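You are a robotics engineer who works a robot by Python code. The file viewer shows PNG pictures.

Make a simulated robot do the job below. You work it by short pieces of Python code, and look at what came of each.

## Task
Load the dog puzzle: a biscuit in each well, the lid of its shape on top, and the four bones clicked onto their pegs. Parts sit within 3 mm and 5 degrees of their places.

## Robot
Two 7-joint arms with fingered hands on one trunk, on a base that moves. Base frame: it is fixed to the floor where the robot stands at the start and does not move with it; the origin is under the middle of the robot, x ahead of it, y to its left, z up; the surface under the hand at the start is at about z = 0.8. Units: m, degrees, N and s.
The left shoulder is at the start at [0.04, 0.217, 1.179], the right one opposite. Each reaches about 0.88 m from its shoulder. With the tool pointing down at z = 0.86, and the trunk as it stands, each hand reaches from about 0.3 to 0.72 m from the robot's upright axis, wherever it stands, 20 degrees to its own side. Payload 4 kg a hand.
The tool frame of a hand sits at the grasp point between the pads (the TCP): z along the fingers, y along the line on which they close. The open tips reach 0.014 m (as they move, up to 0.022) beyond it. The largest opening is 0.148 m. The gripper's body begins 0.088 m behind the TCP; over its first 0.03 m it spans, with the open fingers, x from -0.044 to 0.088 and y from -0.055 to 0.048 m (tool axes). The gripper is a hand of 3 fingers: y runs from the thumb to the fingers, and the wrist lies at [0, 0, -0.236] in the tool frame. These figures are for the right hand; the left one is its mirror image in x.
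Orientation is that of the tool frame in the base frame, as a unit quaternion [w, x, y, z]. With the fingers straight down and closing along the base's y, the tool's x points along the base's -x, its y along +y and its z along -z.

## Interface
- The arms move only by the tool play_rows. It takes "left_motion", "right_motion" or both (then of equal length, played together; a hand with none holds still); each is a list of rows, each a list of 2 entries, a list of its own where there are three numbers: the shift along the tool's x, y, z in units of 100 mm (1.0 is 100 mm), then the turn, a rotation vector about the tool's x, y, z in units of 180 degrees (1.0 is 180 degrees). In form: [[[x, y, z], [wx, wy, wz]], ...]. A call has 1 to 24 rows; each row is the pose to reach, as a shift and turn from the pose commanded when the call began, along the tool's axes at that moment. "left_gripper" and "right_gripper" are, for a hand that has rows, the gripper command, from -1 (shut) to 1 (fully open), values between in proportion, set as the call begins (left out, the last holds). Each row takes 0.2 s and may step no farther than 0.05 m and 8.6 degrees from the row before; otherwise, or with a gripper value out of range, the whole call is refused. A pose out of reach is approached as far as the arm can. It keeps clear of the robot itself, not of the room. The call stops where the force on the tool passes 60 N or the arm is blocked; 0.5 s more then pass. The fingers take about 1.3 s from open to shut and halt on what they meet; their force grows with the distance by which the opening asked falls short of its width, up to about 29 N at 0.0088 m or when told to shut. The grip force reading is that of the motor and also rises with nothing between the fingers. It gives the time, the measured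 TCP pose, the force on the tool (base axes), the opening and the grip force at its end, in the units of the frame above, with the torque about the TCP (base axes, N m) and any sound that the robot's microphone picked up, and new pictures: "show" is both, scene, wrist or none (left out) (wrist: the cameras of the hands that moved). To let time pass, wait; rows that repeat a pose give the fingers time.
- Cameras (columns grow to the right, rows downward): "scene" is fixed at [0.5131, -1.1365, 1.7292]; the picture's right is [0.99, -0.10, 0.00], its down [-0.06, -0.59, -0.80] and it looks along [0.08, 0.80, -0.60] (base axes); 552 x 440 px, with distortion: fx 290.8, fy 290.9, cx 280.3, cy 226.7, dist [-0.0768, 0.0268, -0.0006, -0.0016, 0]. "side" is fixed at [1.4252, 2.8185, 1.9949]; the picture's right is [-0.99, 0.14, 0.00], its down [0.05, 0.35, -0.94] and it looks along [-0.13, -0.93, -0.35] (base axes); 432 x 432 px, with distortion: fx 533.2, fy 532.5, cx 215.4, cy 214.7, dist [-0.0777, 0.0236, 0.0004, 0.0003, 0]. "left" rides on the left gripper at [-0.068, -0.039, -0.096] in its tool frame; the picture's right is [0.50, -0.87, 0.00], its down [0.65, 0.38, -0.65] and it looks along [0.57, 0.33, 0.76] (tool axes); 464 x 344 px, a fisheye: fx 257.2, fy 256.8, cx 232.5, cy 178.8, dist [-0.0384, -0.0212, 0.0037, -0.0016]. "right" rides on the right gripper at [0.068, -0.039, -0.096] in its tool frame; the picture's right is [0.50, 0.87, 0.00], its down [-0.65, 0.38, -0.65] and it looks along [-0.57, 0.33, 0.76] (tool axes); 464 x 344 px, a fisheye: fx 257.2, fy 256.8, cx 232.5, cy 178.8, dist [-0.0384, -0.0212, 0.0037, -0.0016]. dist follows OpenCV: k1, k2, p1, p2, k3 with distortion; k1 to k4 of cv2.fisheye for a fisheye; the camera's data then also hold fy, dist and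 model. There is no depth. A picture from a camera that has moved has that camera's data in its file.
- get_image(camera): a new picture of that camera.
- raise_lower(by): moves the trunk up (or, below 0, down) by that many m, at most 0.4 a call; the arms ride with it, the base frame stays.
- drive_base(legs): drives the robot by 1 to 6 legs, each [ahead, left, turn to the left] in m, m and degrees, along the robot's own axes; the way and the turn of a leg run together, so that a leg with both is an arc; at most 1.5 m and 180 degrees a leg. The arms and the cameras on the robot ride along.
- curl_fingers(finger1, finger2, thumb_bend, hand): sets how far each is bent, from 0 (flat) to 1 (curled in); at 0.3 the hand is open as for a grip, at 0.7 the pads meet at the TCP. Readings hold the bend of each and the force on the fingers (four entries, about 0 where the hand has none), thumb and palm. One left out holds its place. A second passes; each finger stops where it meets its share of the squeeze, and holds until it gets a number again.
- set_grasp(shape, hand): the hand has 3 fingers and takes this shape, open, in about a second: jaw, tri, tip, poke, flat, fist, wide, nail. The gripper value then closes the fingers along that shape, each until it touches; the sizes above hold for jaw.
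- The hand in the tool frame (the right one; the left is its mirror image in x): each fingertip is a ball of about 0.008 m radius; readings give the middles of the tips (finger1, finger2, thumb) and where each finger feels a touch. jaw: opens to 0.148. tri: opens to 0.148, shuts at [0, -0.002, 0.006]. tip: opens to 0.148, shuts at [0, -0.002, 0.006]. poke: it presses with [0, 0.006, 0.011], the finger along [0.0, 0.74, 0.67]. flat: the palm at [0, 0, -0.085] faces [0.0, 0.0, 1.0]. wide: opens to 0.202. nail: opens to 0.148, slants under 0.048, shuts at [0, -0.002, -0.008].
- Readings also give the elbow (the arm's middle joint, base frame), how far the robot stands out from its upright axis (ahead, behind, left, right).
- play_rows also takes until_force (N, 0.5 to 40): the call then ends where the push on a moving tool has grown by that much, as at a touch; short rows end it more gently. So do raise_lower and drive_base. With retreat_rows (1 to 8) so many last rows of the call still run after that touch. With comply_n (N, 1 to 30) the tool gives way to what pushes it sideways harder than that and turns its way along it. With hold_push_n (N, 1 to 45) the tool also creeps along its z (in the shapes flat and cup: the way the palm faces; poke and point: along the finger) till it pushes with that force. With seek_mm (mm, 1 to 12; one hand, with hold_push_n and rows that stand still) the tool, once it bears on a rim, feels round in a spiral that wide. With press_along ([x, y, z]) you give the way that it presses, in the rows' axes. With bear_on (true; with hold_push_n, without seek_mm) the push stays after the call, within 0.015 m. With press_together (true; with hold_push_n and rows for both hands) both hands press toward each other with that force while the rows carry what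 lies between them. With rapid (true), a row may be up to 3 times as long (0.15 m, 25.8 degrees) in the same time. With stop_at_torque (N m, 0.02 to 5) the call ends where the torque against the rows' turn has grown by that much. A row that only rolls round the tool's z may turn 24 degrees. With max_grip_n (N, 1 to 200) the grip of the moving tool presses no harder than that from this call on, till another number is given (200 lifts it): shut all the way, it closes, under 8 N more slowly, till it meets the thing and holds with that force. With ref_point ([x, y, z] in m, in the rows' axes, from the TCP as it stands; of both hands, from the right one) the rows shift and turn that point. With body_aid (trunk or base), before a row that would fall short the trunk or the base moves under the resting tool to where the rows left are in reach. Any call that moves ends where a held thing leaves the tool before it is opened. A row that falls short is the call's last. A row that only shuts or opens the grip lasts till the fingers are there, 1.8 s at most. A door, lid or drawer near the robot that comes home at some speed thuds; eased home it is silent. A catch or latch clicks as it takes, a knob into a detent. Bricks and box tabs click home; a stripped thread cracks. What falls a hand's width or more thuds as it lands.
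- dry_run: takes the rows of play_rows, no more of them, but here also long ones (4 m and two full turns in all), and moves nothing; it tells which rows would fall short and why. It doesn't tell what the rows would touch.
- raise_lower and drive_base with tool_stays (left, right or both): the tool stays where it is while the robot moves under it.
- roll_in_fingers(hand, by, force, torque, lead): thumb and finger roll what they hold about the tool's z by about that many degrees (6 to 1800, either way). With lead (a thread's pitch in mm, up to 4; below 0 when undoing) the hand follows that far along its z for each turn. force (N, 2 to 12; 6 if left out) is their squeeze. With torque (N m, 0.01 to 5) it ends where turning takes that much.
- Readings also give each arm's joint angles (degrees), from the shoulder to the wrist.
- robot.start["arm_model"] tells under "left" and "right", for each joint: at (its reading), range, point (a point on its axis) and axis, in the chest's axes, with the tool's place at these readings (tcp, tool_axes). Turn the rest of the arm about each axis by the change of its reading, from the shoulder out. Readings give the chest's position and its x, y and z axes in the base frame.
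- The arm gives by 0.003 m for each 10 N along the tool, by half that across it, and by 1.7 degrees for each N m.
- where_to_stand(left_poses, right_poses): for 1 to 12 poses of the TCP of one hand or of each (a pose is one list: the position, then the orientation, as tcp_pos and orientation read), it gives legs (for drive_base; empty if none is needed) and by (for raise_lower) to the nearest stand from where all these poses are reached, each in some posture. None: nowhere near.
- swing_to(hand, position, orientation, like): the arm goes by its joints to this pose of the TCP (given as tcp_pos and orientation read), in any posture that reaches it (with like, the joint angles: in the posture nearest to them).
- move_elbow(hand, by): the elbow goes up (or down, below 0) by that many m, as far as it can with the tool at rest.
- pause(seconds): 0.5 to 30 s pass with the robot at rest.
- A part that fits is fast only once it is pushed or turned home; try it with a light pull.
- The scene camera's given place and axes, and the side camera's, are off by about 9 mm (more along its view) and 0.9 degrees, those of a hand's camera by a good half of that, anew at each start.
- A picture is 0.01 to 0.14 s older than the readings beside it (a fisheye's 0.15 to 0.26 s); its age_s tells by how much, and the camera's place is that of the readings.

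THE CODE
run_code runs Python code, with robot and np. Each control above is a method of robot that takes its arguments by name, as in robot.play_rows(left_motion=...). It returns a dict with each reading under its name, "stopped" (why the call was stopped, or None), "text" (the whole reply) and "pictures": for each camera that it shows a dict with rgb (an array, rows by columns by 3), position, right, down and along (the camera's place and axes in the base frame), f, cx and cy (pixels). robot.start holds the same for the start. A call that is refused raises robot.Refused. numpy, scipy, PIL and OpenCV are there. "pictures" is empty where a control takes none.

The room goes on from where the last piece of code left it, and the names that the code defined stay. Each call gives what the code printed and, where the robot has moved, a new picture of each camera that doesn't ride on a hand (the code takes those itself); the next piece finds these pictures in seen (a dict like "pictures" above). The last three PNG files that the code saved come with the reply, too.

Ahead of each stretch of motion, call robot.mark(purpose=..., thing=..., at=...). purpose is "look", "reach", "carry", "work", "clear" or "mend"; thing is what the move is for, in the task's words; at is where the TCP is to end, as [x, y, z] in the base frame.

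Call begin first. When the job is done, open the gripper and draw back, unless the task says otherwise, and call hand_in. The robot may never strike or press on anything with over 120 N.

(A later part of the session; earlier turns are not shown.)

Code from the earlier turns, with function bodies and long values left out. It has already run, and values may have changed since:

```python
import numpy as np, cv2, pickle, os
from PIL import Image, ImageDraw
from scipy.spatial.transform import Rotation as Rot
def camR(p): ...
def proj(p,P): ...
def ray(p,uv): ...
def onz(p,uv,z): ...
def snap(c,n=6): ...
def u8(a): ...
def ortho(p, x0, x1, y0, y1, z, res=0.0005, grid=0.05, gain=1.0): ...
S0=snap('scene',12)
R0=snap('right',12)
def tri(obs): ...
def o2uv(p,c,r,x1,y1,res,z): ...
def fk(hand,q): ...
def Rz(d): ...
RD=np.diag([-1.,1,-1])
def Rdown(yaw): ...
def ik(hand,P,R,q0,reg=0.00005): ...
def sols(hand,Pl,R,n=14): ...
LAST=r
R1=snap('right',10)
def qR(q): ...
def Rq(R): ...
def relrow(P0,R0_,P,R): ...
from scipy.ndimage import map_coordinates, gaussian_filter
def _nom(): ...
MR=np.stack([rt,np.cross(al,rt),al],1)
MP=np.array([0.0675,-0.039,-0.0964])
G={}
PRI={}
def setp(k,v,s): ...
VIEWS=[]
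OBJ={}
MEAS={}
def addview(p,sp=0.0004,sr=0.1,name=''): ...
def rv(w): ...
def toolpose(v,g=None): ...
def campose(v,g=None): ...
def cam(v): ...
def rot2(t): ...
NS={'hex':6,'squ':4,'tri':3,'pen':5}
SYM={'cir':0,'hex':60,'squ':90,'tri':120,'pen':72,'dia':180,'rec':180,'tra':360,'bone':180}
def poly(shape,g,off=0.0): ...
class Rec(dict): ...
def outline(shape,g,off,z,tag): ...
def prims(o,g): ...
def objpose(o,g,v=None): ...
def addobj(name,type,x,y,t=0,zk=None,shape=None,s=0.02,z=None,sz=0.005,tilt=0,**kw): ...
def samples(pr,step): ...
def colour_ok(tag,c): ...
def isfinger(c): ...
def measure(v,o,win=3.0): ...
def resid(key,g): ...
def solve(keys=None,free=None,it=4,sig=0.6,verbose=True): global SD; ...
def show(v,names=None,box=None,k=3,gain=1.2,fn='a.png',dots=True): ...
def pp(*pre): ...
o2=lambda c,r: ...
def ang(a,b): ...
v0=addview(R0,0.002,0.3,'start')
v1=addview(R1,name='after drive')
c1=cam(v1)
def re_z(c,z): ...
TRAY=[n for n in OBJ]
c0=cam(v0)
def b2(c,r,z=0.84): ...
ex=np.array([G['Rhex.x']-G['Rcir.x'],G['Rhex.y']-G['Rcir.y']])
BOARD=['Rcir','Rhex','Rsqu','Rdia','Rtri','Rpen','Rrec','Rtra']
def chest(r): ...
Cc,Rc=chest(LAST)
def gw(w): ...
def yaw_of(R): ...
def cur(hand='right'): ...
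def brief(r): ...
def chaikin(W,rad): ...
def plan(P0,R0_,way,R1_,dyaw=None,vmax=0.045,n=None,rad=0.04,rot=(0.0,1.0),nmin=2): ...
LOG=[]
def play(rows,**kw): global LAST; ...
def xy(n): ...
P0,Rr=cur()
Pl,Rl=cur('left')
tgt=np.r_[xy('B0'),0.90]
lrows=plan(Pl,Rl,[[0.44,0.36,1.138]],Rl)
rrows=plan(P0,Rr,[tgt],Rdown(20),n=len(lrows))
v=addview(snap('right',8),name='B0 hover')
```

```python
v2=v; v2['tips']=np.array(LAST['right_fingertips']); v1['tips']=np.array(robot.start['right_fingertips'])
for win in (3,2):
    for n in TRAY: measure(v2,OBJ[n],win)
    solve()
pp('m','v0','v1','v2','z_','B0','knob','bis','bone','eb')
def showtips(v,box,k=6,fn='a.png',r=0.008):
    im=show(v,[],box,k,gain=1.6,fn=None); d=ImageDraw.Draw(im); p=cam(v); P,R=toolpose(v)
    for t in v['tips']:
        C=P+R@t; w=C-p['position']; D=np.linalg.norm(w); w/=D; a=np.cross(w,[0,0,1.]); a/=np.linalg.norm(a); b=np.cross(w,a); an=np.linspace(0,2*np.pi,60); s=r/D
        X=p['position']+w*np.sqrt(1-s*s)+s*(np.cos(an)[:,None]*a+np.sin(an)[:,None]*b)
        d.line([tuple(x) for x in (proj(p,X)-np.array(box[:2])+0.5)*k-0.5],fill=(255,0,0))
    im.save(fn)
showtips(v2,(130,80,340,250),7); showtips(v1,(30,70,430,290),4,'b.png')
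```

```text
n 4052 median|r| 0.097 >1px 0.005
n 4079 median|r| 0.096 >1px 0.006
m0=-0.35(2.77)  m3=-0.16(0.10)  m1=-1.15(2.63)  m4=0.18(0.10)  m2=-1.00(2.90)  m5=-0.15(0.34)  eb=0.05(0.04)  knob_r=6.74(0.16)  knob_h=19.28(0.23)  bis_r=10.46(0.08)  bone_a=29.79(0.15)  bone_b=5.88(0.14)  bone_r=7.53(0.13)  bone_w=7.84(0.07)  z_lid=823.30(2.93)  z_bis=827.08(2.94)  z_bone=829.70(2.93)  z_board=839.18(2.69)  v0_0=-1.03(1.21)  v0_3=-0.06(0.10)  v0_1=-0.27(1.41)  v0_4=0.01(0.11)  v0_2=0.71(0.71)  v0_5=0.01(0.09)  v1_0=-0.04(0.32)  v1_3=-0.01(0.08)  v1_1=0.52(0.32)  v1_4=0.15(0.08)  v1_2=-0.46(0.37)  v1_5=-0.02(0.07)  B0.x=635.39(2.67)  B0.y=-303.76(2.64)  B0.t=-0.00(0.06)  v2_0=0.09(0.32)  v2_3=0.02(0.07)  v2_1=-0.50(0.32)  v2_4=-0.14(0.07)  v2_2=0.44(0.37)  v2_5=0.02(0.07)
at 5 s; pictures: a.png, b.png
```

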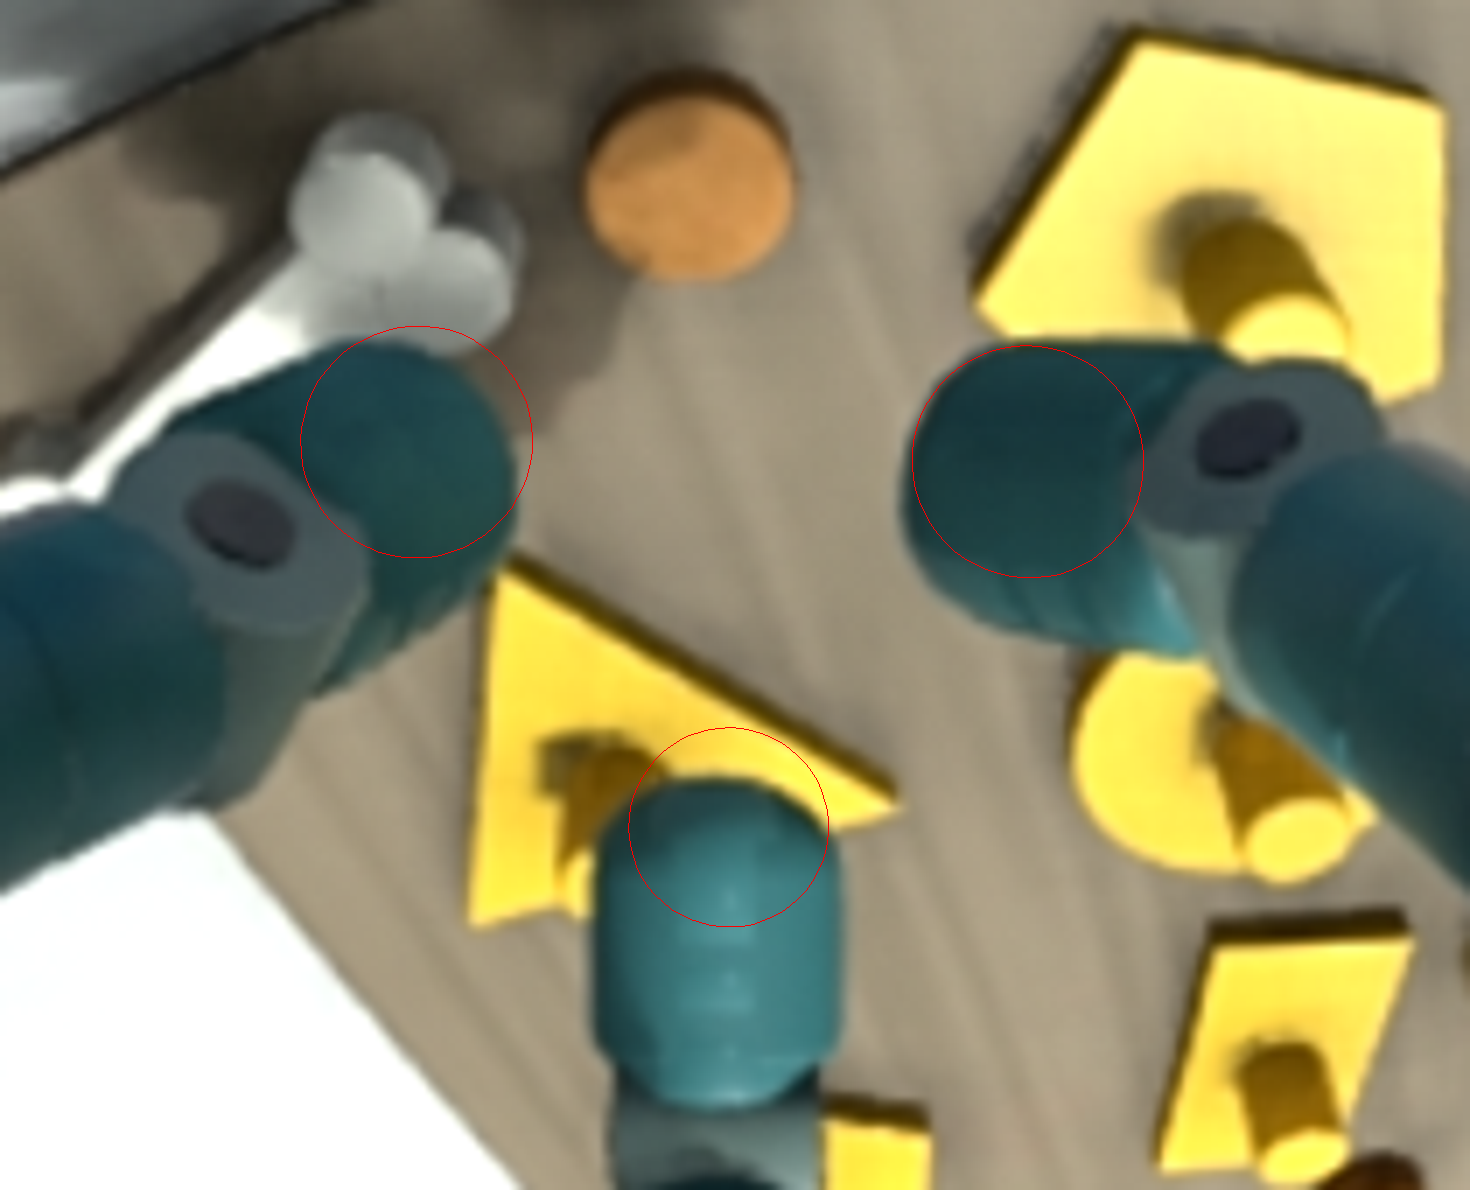

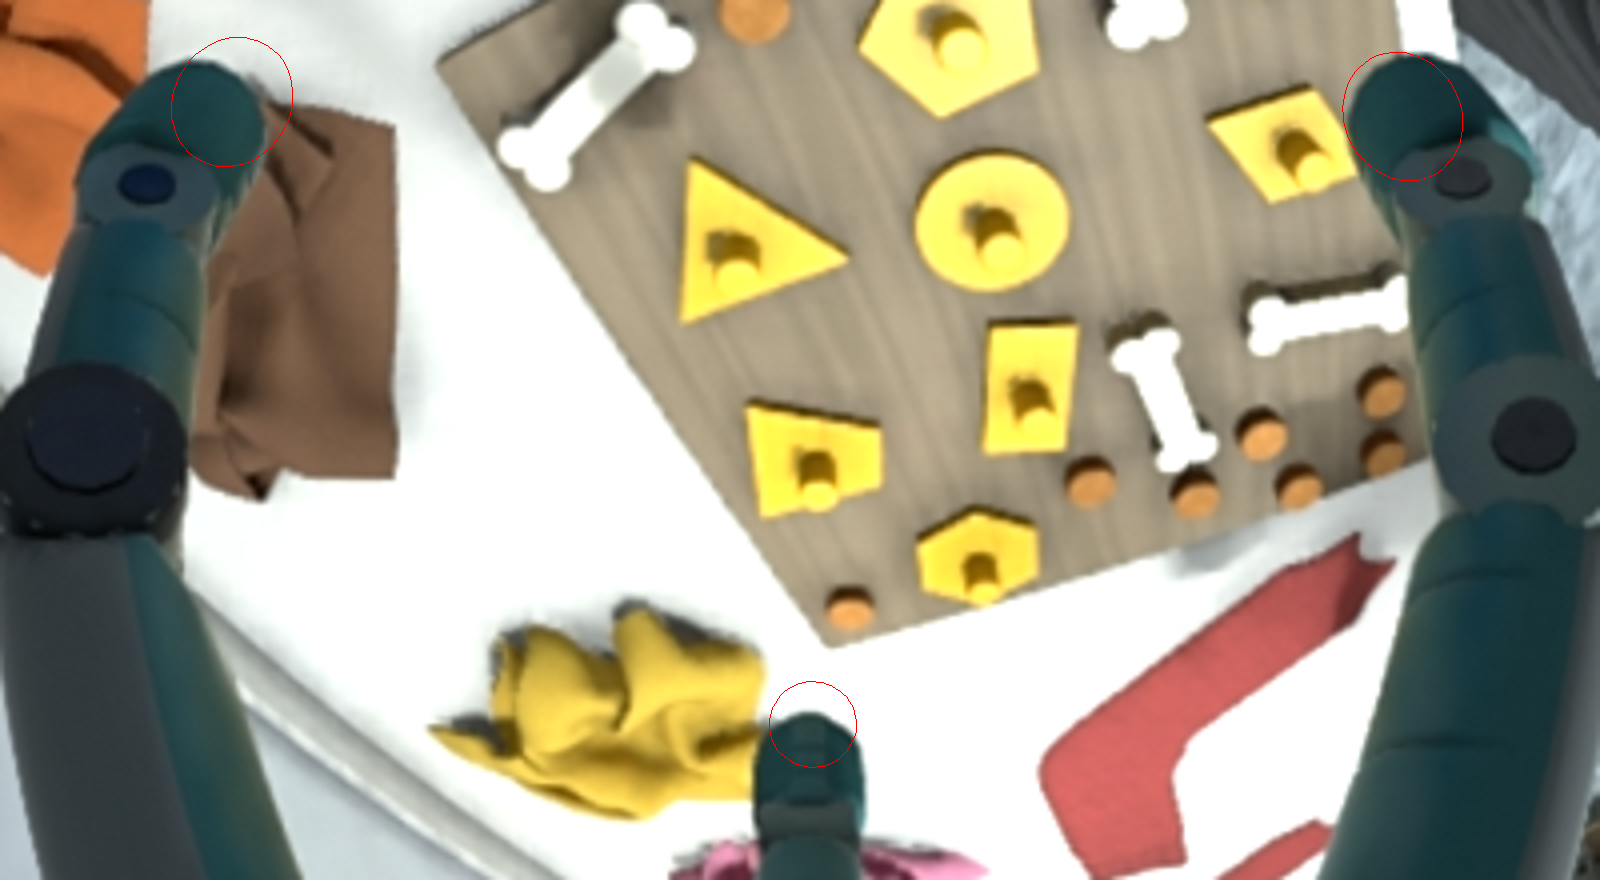

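```python
import matplotlib
```

```text
Traceback (most recent call last):
  File "code13", line 2, in <module>
    import matplotlib
ModuleNotFoundError: No module named 'matplotlib'
at 5 s; pictures: none, as the robot has not moved
```

```python
def wall(v,n,ip,zr=(0.004,-0.02),k=25,gain=2.0):
    o=OBJ[n]; p=cam(v); Po,Ro=objpose(o,G,v); pr=prims(o,G)[ip]; Q,N=samples(pr,0.0002); W=Q@Ro.T+Po
    f=((p['position']-W)*(N@Ro.T)).sum(1)/np.linalg.norm(p['position']-W,axis=1)
    sel=f>0.6*f.max(); W=W[sel]
    dz=np.arange(zr[0],zr[1],-0.001/k); X=W[None]+dz[:,None,None]*np.array([0,0,1.]); uv=proj(p,X).astype(np.float32)
    im=cv2.remap(v['p']['rgb'],uv[...,0],uv[...,1],cv2.INTER_CUBIC); im=cv2.resize(im,(180,len(dz)))
    I=Image.fromarray(u8(im*gain)); d=ImageDraw.Draw(I)
    for z in range(int(zr[0]*1000),int(zr[1]*1000),-2): r=(zr[0]*1000-z)*k; d.line([(0,r),(25,r)],fill=(255,0,0)); d.text((28,r-5),str(z),fill=(255,255,255))
    d.text((90,2),'%s v%d'%(n,v['id']),fill=(0,0,255))
    return np.array(I)
def best(v,n):
    o=OBJ[n]; p=cam(v); Po,Ro=objpose(o,G,v); sc=[]
    for pr in prims(o,G):
        Q,N=samples(pr,0.001); W=Q@Ro.T+Po; sc.append((((p['position']-W)*(N@Ro.T)).sum(1)).max() if pr[3]!='knob' else -9)
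    return int(np.argmax(sc))
ims=[wall(v,n,best(v,n)) for v,n in [(v2,'B0'),(v0,'B0'),(v2,'B1'),(v2,'Ltri'),(v0,'Ltri'),(v2,'Lhex'),(v2,'Lsqu')]]+[wall(v0,'N3',0),wall(v0,'N3',1)]
Image.fromarray(np.hstack(ims)).save('a.png')
```

```text
Traceback (most recent call last):
  File "code14", line 17, in <module>
    ims=[wall(v,n,best(v,n)) for v,n in [(v2,'B0'),(v0,'B0'),(v2,'B1'),(v2,'Ltri'),(v0,'Ltri'),(v2,'Lhex'),(v2,'Lsqu')]]+[wall(v0,'N3',0),wall(v0,'N3',1)]
                                                                                                                          ~~~~^^^^^^^^^^^
  File "code14", line 7, in wall
    im=cv2.remap(v['p']['rgb'],uv[...,0],uv[...,1],cv2.INTER_CUBIC); im=cv2.resize(im,(180,len(dz)))
cv2.error: OpenCV(4.12.0) /io/opencv/modules/imgproc/src/imgwarp.cpp:1703: error: (-215:Assertion failed) !_map1.empty() in function 'remap'
at 5 s; pictures: none, as the robot has not moved
```

```python
ims=[wall(v,n,best(v,n)) for v,n in [(v2,'B0'),(v0,'B0'),(v2,'B1'),(v2,'Ltri'),(v0,'Ltri'),(v2,'Lhex'),(v2,'Lsqu'),(v0,'N3'),(v2,'N3')]]
Image.fromarray(np.hstack(ims)).save('a.png')
```

```text
at 5 s; pictures: a.png
```

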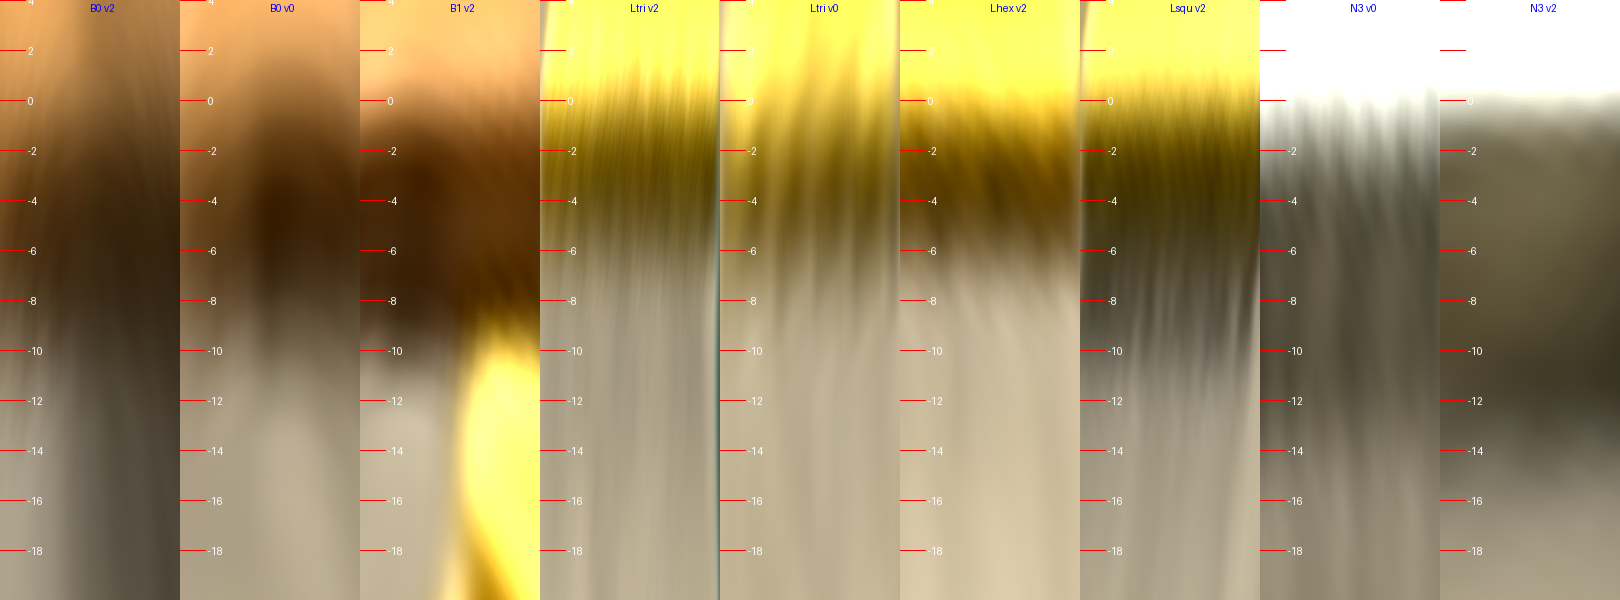

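```python
def here(v=None):
    return toolpose(v or VIEWS[-1])
def look(name,names,n=6,fit=True,free=None,wins=(4,2)):
    v=addview(snap('right',n),sp=0.0006,sr=0.15,name=name); v['tips']=np.array(LAST['right_fingertips'])
    if fit:
        own=lambda u:u.startswith('v%d_'%v['id'])
        for win in wins:
            for nn in names: measure(v,OBJ[nn],win)
            solve([(v['id'],nn) for nn in names],free=free or own,it=3,verbose=(win==wins[-1]))
    return v
P0,Rr=here(v2)
tgt=np.r_[xy('B0'),0.845]
robot.mark(purpose='reach',thing='biscuit',at=[float(tgt[0]),float(tgt[1]),0.831])
r=play(plan(P0,Rr,[tgt],Rdown(20),vmax=0.025))
v=look('B0 low',TRAY); solve()
pp('m','v3','z_','B0'); print(tgt,here()[0])
show(v,TRAY)
```

```text
stopped None; time_s 6.8; tcp_pos [0.6366, -0.3032, 0.8446]; ft_force [0.6, 1.0, 0.6]; moment [-0.03, 0.0, 0.01]; width 0.032; gripper_force 0.2; finger forces [0.0, 0.1, 0.1, 0.1, 0.0, 0.0]; fingertips [[0.022, 0.0121, 0.0053], [-0.0207, 0.0121, 0.0045], [-0.0003, -0.0246, 0.0057]]; joint angles [-54.7, 127.2, 15.4, 110.6, -94.9, 48.5, 115.4]; yaw 20.04 chest z 1.1791
   > right joints allow a turn about the tool's z of: [60.0, -280.0]
n 1175 median|r| 0.113 >1px 0.011
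n 5254 median|r| 0.1 >1px 0.007
m0=-0.20(2.76)  m3=-0.12(0.09)  m1=-1.62(2.59)  m4=0.19(0.09)  m2=-1.43(2.88)  m5=-0.18(0.34)  z_lid=821.74(2.90)  z_bis=825.71(2.90)  z_bone=828.29(2.90)  z_board=839.21(2.68)  B0.x=636.03(2.65)  B0.y=-304.06(2.61)  B0.t=0.00(0.06)  v3_0=-1.20(0.30)  v3_3=-0.07(0.07)  v3_1=-0.17(0.31)  v3_4=0.04(0.07)  v3_2=1.50(0.40)  v3_5=-0.04(0.07)  
[ 0.63538589 -0.30375796  0.845     ] [ 0.63610775 -0.30429972  0.84513083]
at 7 s; pictures: scene, side, a.png
```

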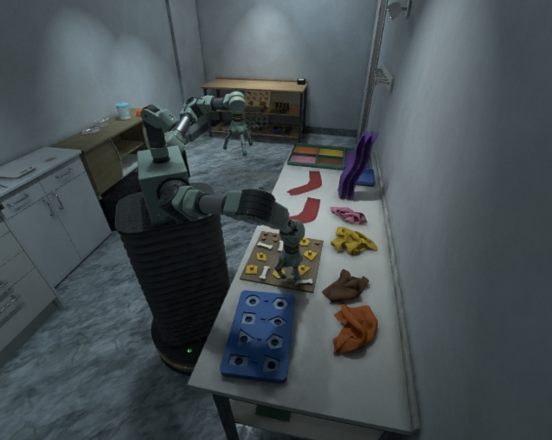

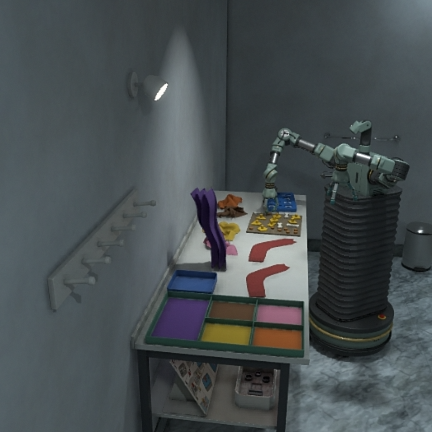

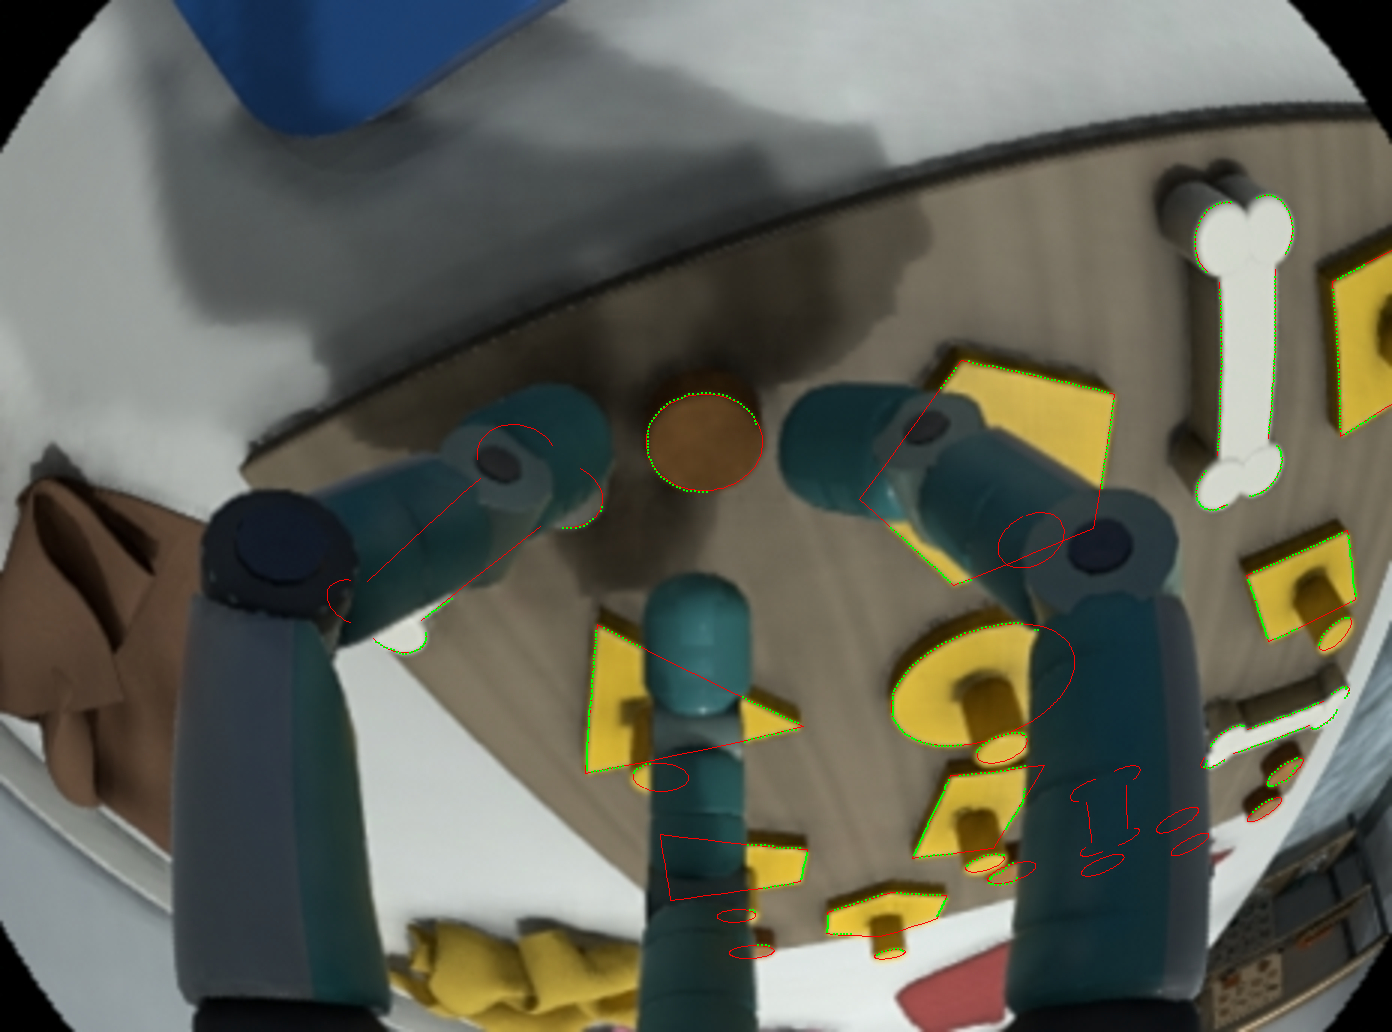

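```python
P0,Rr=here()
t=np.r_[xy('B0')+[-0.0011,0.001],0.0]
rows=[relrow(P0,Rr,[t[0],t[1],z],Rdown(20)) for z in (0.841,0.837,0.834,0.831,0.828,0.825,0.823)]
r=play(rows,until_force=2.5)
v=look('B0 touch',TRAY); print(here()[0])
show(v,TRAY)
```

```text
stopped stopped in row 7 (right hand): the force on the tool changed by as much as was asked; the commanded pose now lies on the row's line, as far along as the tool got; time_s 8.8; tcp_pos [0.6369, -0.3021, 0.8252]; ft_force [0.0, 0.9, 1.0]; moment [0.01, 0.0, 0.01]; width 0.0329; gripper_force 0.0; finger forces [0.0, 0.1, 0.1, 0.0, 0.7, 0.0]; fingertips [[0.022, 0.0121, 0.0053], [-0.0207, 0.0121, 0.0045], [-0.0003, -0.0246, 0.0057]]; joint angles [-58.4, 127.8, 16.1, 110.0, -96.7, 46.0, 118.4]; yaw 20.04 chest z 1.1791
   > right_touch: [-, -, [-0.001, -0.0256, 0.0147]]
   > right joints allow a turn about the tool's z of: [50.0, -290.0]
   > stopped in row 7 (right hand): the force on the tool changed by as much as was asked; the commanded pose now lies on the row's line, as far along as the tool got
n 1142 median|r| 0.134 >1px 0.018
[ 0.63389082 -0.30242575  0.82476409]
at 9 s; pictures: scene, side, a.png
```

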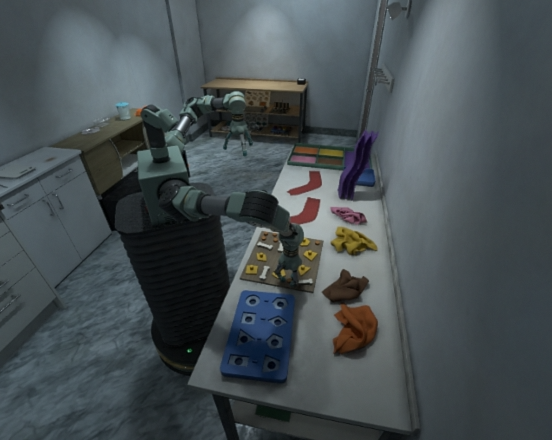

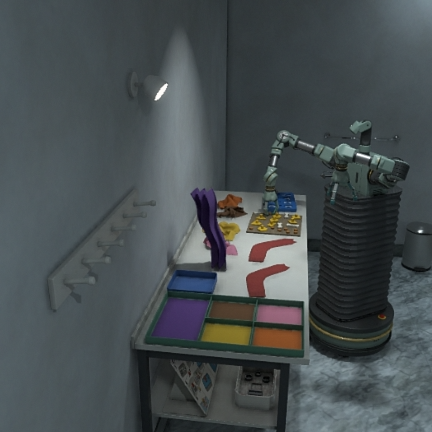

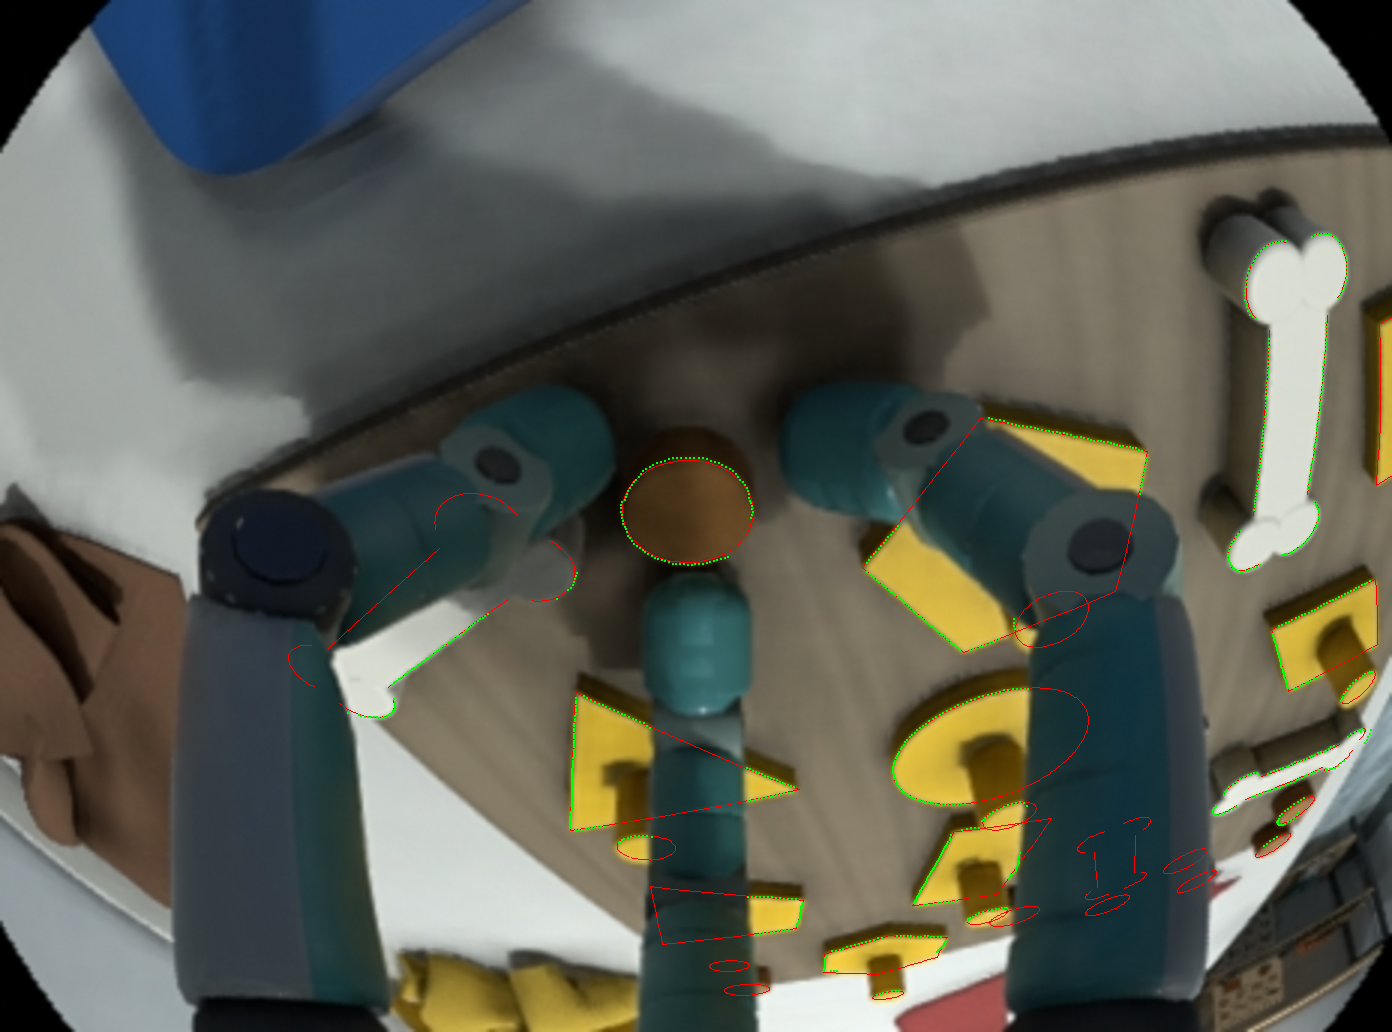

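```python
Z=[[[0,0,0],[0,0,0]]]
robot.mark(purpose='reach',thing='biscuit',at=[0.634,-0.303,0.825])
r=play(Z,right_gripper=-1,max_grip_n=9)
vg=look('B0 grip',[n for n in TRAY if n!='B0']); print(here()[0])
show(vg,['B0'],(130,80,340,250),6)
```

```text
stopped None; time_s 10.1; tcp_pos [0.6369, -0.3021, 0.8251]; ft_force [0.3, -0.1, 0.7]; moment [-0.02, -0.01, 0.0]; width 0.0196; gripper_force 9.4; finger forces [6.7, 6.8, 0.1, 0.1, 6.6, 0.1]; fingertips [[0.0149, 0.0096, 0.0048], [-0.0148, 0.0076, 0.0049], [-0.0001, -0.0155, 0.0047]]; joint angles [-58.4, 127.8, 16.1, 110.0, -96.7, 45.9, 118.4]; yaw 20.04 chest z 1.1791
   > left_mean force: [0.18, 0.11, -0.01]
   > right_mean force: [0.24, -0.01, 0.97]
   > right_touch: [[0.0102, 0.0062, 0.0052], [-0.0094, 0.0063, 0.0049], [0.0011, -0.0099, 0.0043]]
   > right joints allow a turn about the tool's z of: [50.0, -290.0]
n 1017 median|r| 0.121 >1px 0.006
[ 0.63397768 -0.30218422  0.82509954]
at 10 s; pictures: scene, side, a.png
```

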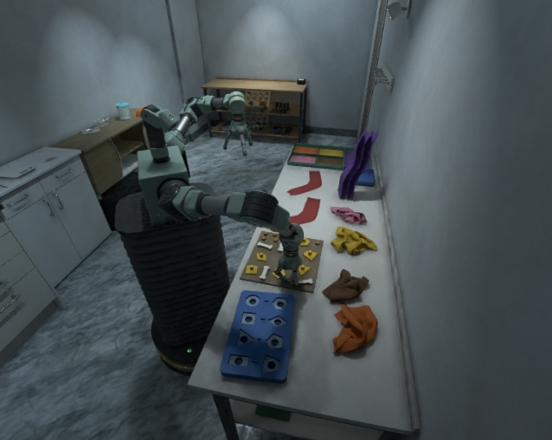

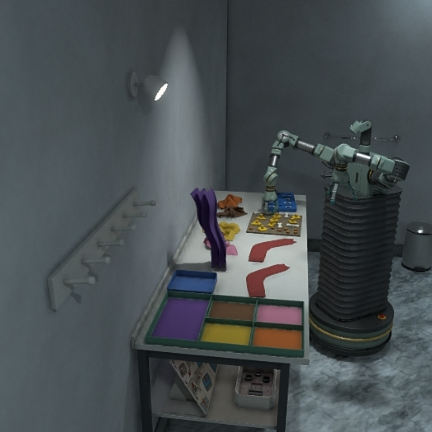

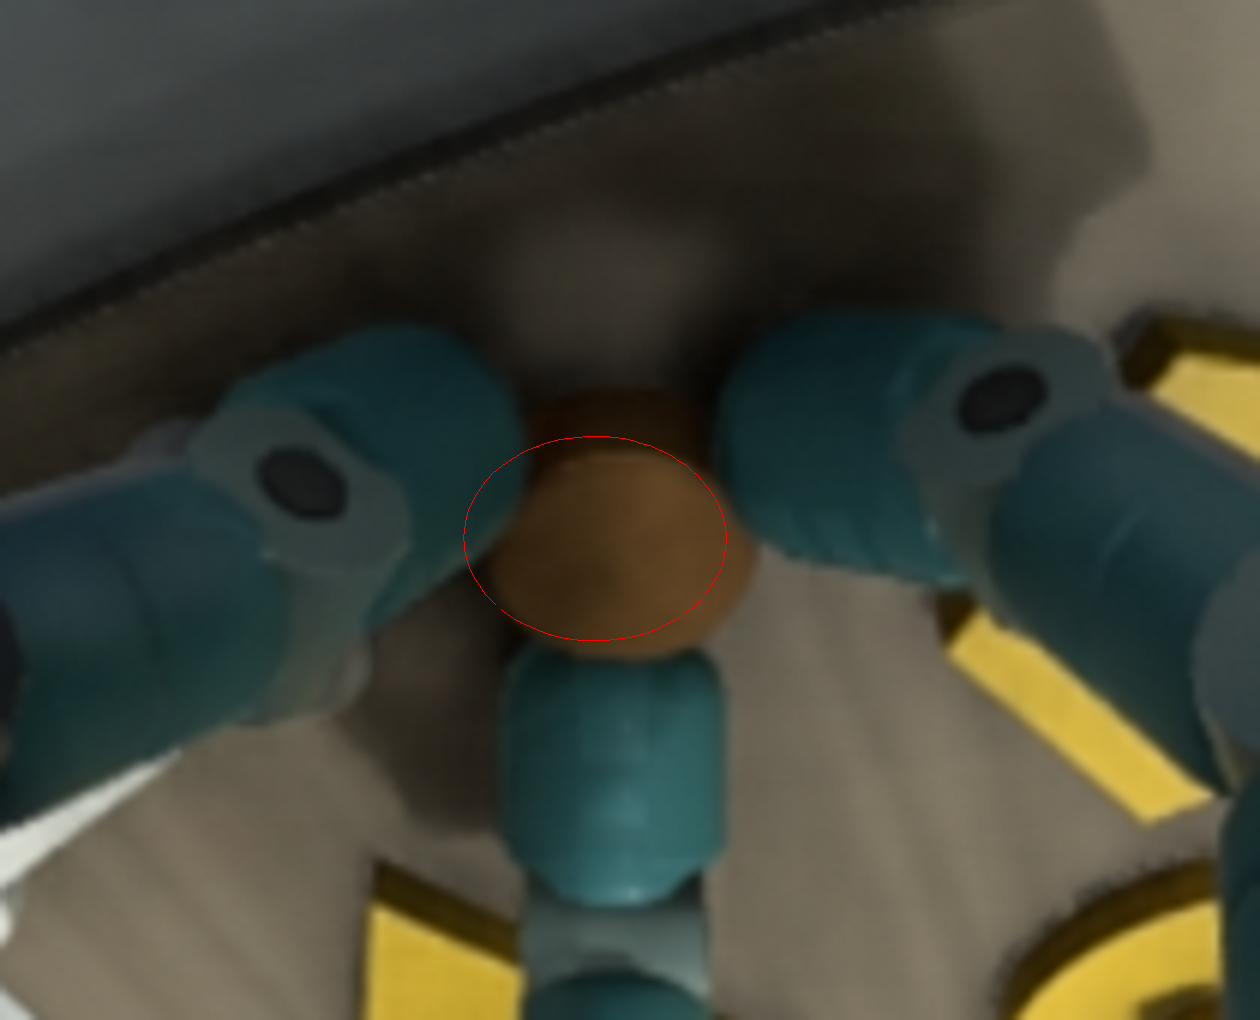

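```python
def inhand(name,type,v,x,y,z,t=0,shape=None,s=0.003,sz=0.0005,tilt=0):
    o=addobj(name,type,x,y,t,None,shape,s=s,z=z,sz=sz,tilt=tilt,inhand=True); return o
zrel=G['z_bis']-here(vg)[0][2]
o=inhand('H0','bis',vg,0.0,0.0,zrel,sz=0.0001)
for win in (7,4,2):
    print(measure(vg,o,win)); solve([(vg['id'],'H0')],free=lambda u:u.startswith('H0'))
pp('H0')
show(vg,['H0'],(130,80,340,250),6)
PRI['H0.x']=(0,0.0005); PRI['H0.y']=(0,0.0005); PRI['H0.z']=(-0.0037,0.0002)
PRI['z_bis']=(0.8213,0.0004); PRI['z_board']=(0.835,0.01)
for k in list(PRI):
    if k[0]=='v' and k[1]!='0': PRI[k]=(0,0.001 if k[-1] in '012' else np.radians(0.15))
for n in TRAY:
    if n!='B0': measure(vg,OBJ[n],2)
solve(it=6)
pp('m','H0','z_','v','R','bis','knob','bone')
```

```text
45
n 45 median|r| 0.352 >1px 0.133
45
n 45 median|r| 0.285 >1px 0.133
43
n 43 median|r| 0.264 >1px 0.07
H0.x=1.57(0.10)  H0.y=-0.15(0.10)  H0.t=0.00(0.06)  H0.z=0.62(0.10)  
n 7456 median|r| 0.102 >1px 0.009
m0=0.62(0.79)  m3=-0.03(0.08)  m1=-0.88(0.68)  m4=0.24(0.08)  m2=3.86(0.81)  m5=-0.05(0.32)  knob_r=6.92(0.10)  knob_h=19.52(0.12)  bis_r=10.65(0.06)  bone_a=29.68(0.13)  bone_b=5.75(0.08)  bone_r=7.67(0.08)  bone_w=7.83(0.05)  z_lid=817.39(0.41)  z_bis=821.29(0.38)  z_bone=823.89(0.41)  z_board=833.41(4.38)  v0_0=0.51(1.15)  v0_3=-0.04(0.09)  v0_1=0.44(1.40)  v0_4=-0.04(0.10)  v0_2=-0.59(0.89)  v0_5=-0.03(0.09)  v1_0=1.30(0.52)  v1_3=-0.04(0.09)  v1_1=1.07(0.52)  v1_4=0.19(0.09)  v1_2=-1.91(0.74)  v1_5=-0.02(0.07)  Rcir.x=478.07(2.56)  Rcir.y=-404.05(1.26)  Rcir.t=-0.00(0.06)  Rhex.x=580.92(3.95)  Rhex.y=-425.09(0.97)  Rhex.t=-11.00(1.16)  Rsqu.x=462.31(2.48)  Rsqu.y=-481.84(1.50)  Rsqu.t=-56.29(0.58)  Rdia.x=565.12(3.80)  Rdia.y=-503.02(1.53)  Rdia.t=-11.40(0.60)  Rtri.x=446.35(2.52)  Rtri.y=-560.33(2.41)  Rtri.t=-11.44(0.45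)  Rrec.x=430.79(2.65)  Rrec.y=-638.14(3.51)  Rrec.t=-11.79(0.72)  Rpen.x=550.25(0.00)  Rpen.y=-578.31(0.00)  Rpen.t=168.50(0.00)  Rtra.x=533.81(3.70)  Rtra.y=-659.14(3.72)  Rtra.t=-11.42(0.74)  v2_0=1.16(0.45)  v2_3=0.07(0.07)  v2_1=-0.49(0.44)  v2_4=-0.12(0.07)  v2_2=-0.72(0.42)  v2_5=0.03(0.07)  v3_0=-0.55(0.45)  v3_3=-0.02(0.07)  v3_1=-0.23(0.45)  v3_4=0.05(0.07)  v3_2=1.56(0.44)  v3_5=-0.04(0.07)  v4_0=-1.02(0.45)  v4_3=-0.00(0.07)  v4_1=-0.31(0.45)  v4_4=-0.05(0.07)  v4_2=0.50(0.47)  v4_5=0.02(0.07)  v5_0=-0.94(0.45)  v5_3=0.02(0.07)  v5_1=-0.04(0.45)  v5_4=-0.07(0.07)  v5_2=0.94(0.47)  v5_5=0.02(0.07)  H0.x=0.03(0.49)  H0.y=0.06(0.49)  H0.t=-0.00(0.06)  H0.z=-3.68(0.20)
at 10 s; pictures: a.png
```

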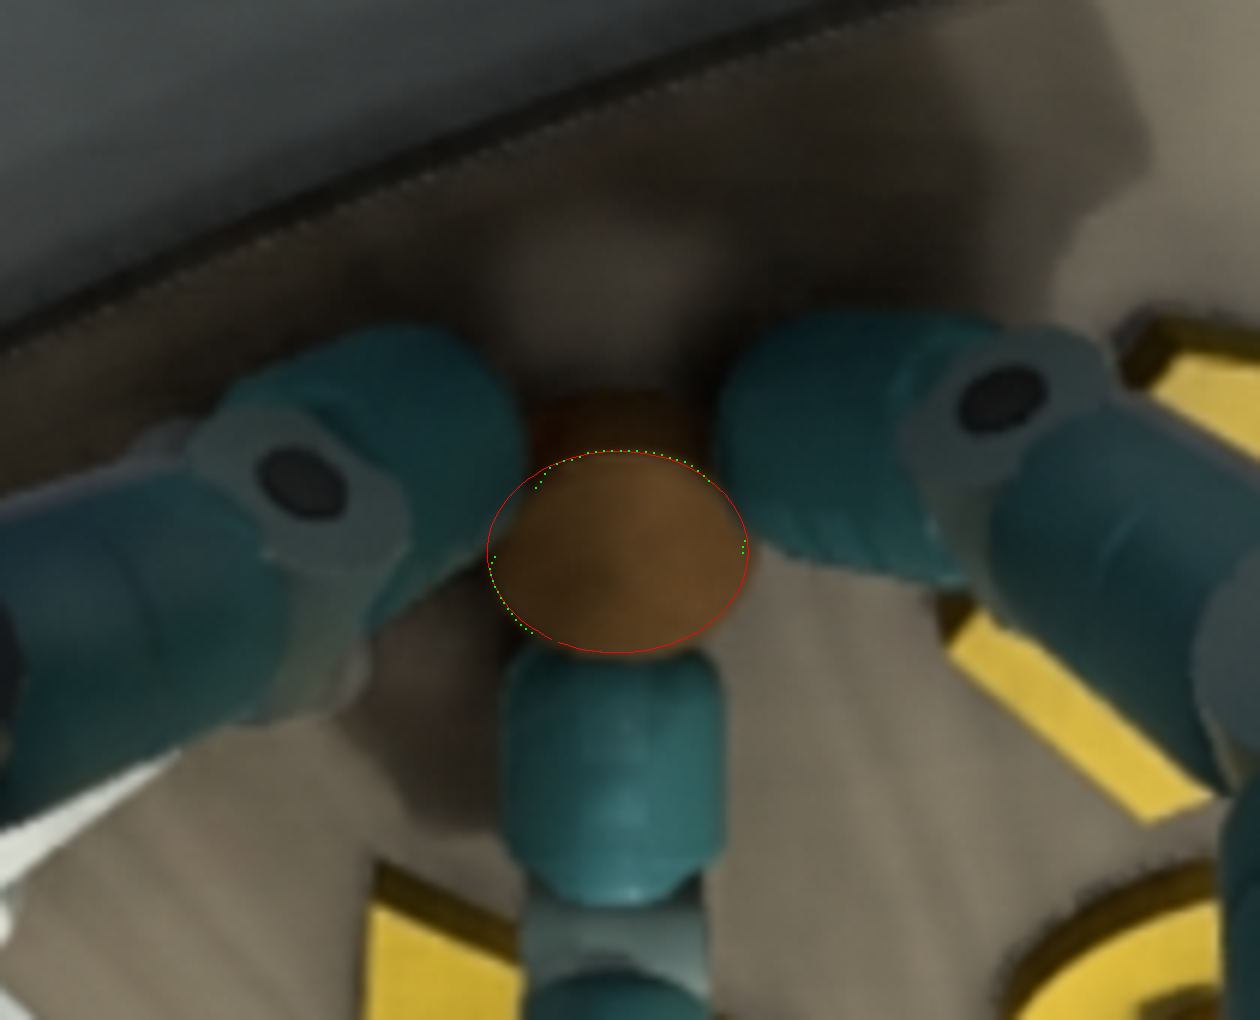

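```python
import inspect
src_measure=None
_old_measure=measure
def measure(v,o,win=3.0):
    if 'Y' not in v:
        img=v['p']['rgb']; v['Y']=img@np.array([0.45,0.5,0.05]); v['Rr']=img@np.array([0.8,0.3,-0.1])
    if o['type']=='bis':
        keep=v['Rr']; v['Rr']=v['p']['rgb']@np.array([1.1,0,-0.9])
        try: return _old_measure(v,o,win)
        finally: v['Rr']=keep
    return _old_measure(v,o,win)
for k in list(MEAS):
    if OBJ[k[1]]['type']=='bis': measure(VIEWS[k[0]],OBJ[k[1]],2.5)
solve(); pp('m','bis','H0')
TRAY.remove('B0')
P0,Rr=here(vg)
W=np.r_[xy('Rrec'),0.88]
rows=plan(P0,Rr,[[P0[0],P0[1],0.885],[W[0],W[1],0.885]],Rdown(20),rad=0.04)
print(len(rows),robot.dry_run(right_motion=rows)['text'])
robot.mark(purpose='carry',thing='biscuit',at=[float(W[0]),float(W[1]),0.848])
r=play(rows)
v=look('rec hover',[],fit=False)
show(v,BOARD+['H0'])
```

```text
n 7671 median|r| 0.101 >1px 0.005
m0=0.58(0.72)  m3=-0.04(0.08)  m1=-0.83(0.68)  m4=0.21(0.08)  m2=4.01(0.67)  m5=-0.02(0.32)  bis_r=10.67(0.06)  H0.x=0.03(0.49)  H0.y=0.05(0.49)  H0.t=-0.00(0.06)  H0.z=-3.66(0.19)  
14 every row is in reach
right fingertips at the last pose, as now bent (base frame): [[0.415, -0.635, 0.878], [0.443, -0.626, 0.878], [0.438, -0.654, 0.878]]
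stopped stopped in row 10 (right hand): the held thing left the tool; the commanded pose is now the measured one; time_s 12.4; tcp_pos [0.5299, -0.48, 0.8836]; ft_force [0.2, -0.1, 0.3]; moment [-0.07, 0.05, -0.02]; width 0.0053; gripper_force 0.1; finger forces [0.0, 0.0, 0.0, 0.0, 0.0, 0.1]; fingertips [[0.0097, 0.0062, 0.0064], [-0.0104, 0.0064, 0.0063], [0.0002, -0.0102, 0.0059]]; joint angles [-0.4, 117.4, -43.5, 118.4, -91.9, 46.8, 87.8]; yaw 20.28 chest z 1.1784
   > right joints allow a turn about the tool's z of: [80.0, -260.0]
   > stopped in row 10 (right hand): the held thing left the tool; the commanded pose is now the measured one
at 12 s; pictures: scene, side, a.png
```

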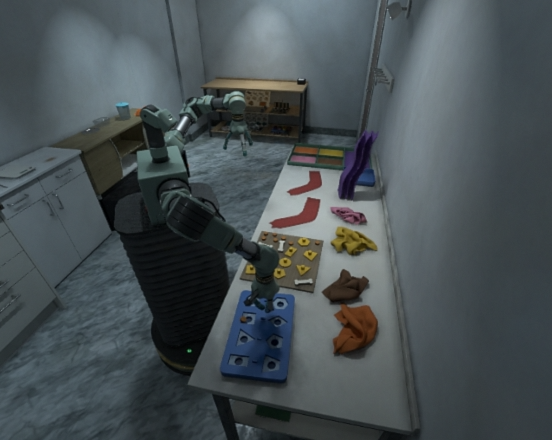

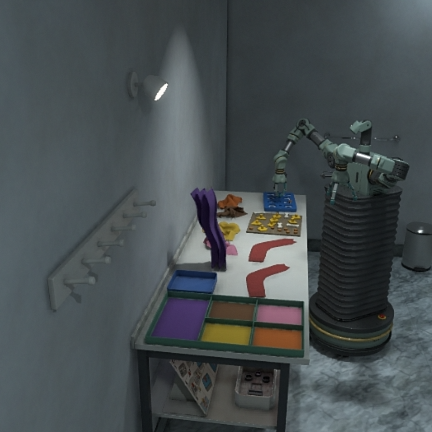

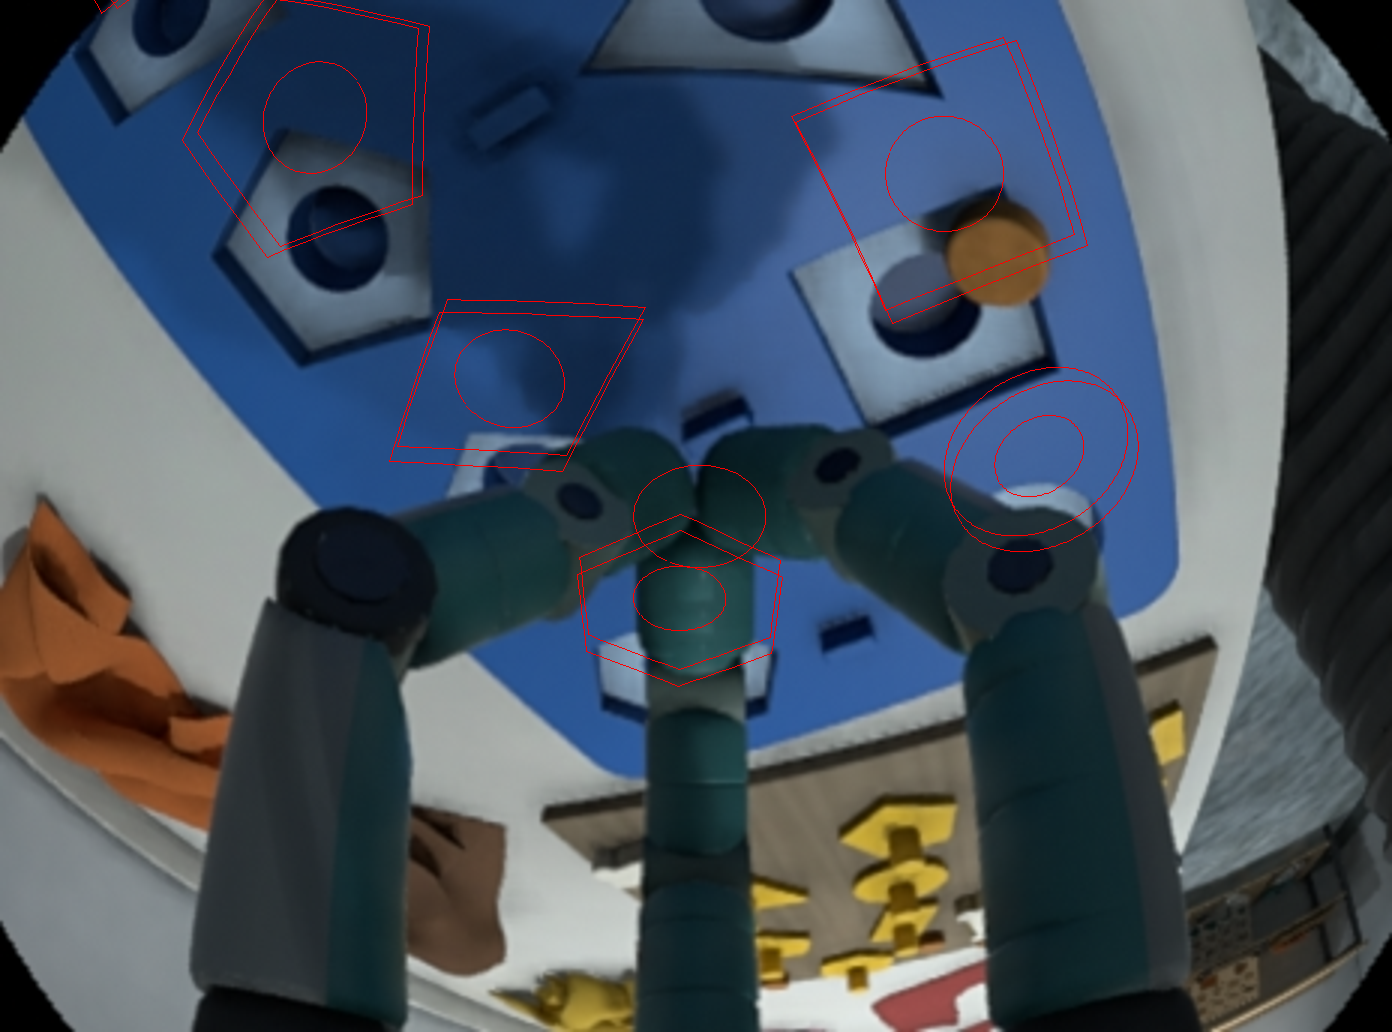

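```python
print(v['P'],v['p']['age_s'])
q=robot.get_image(camera='right'); print(q['text'],q['taken'])
VIEWS.pop()
v=look('after slip',[],fit=False); print(v['P'],v['p']['age_s'])
show(v,BOARD)
S1=snap('scene',8)
ortho(S1,0.36,0.86,-0.75,0.1,0.82,res=0.0006,gain=1.4).save('b.png')
ortho(S0,0.36,0.86,-0.75,0.1,0.82,res=0.0006,gain=1.4).save('c.png')
```

```text
[ 0.53011655 -0.47872257  0.88441846] 0.197
taken 
[ 0.53011655 -0.47872257  0.88441846] 0.197
at 12 s; pictures: a.png, b.png, c.png
```

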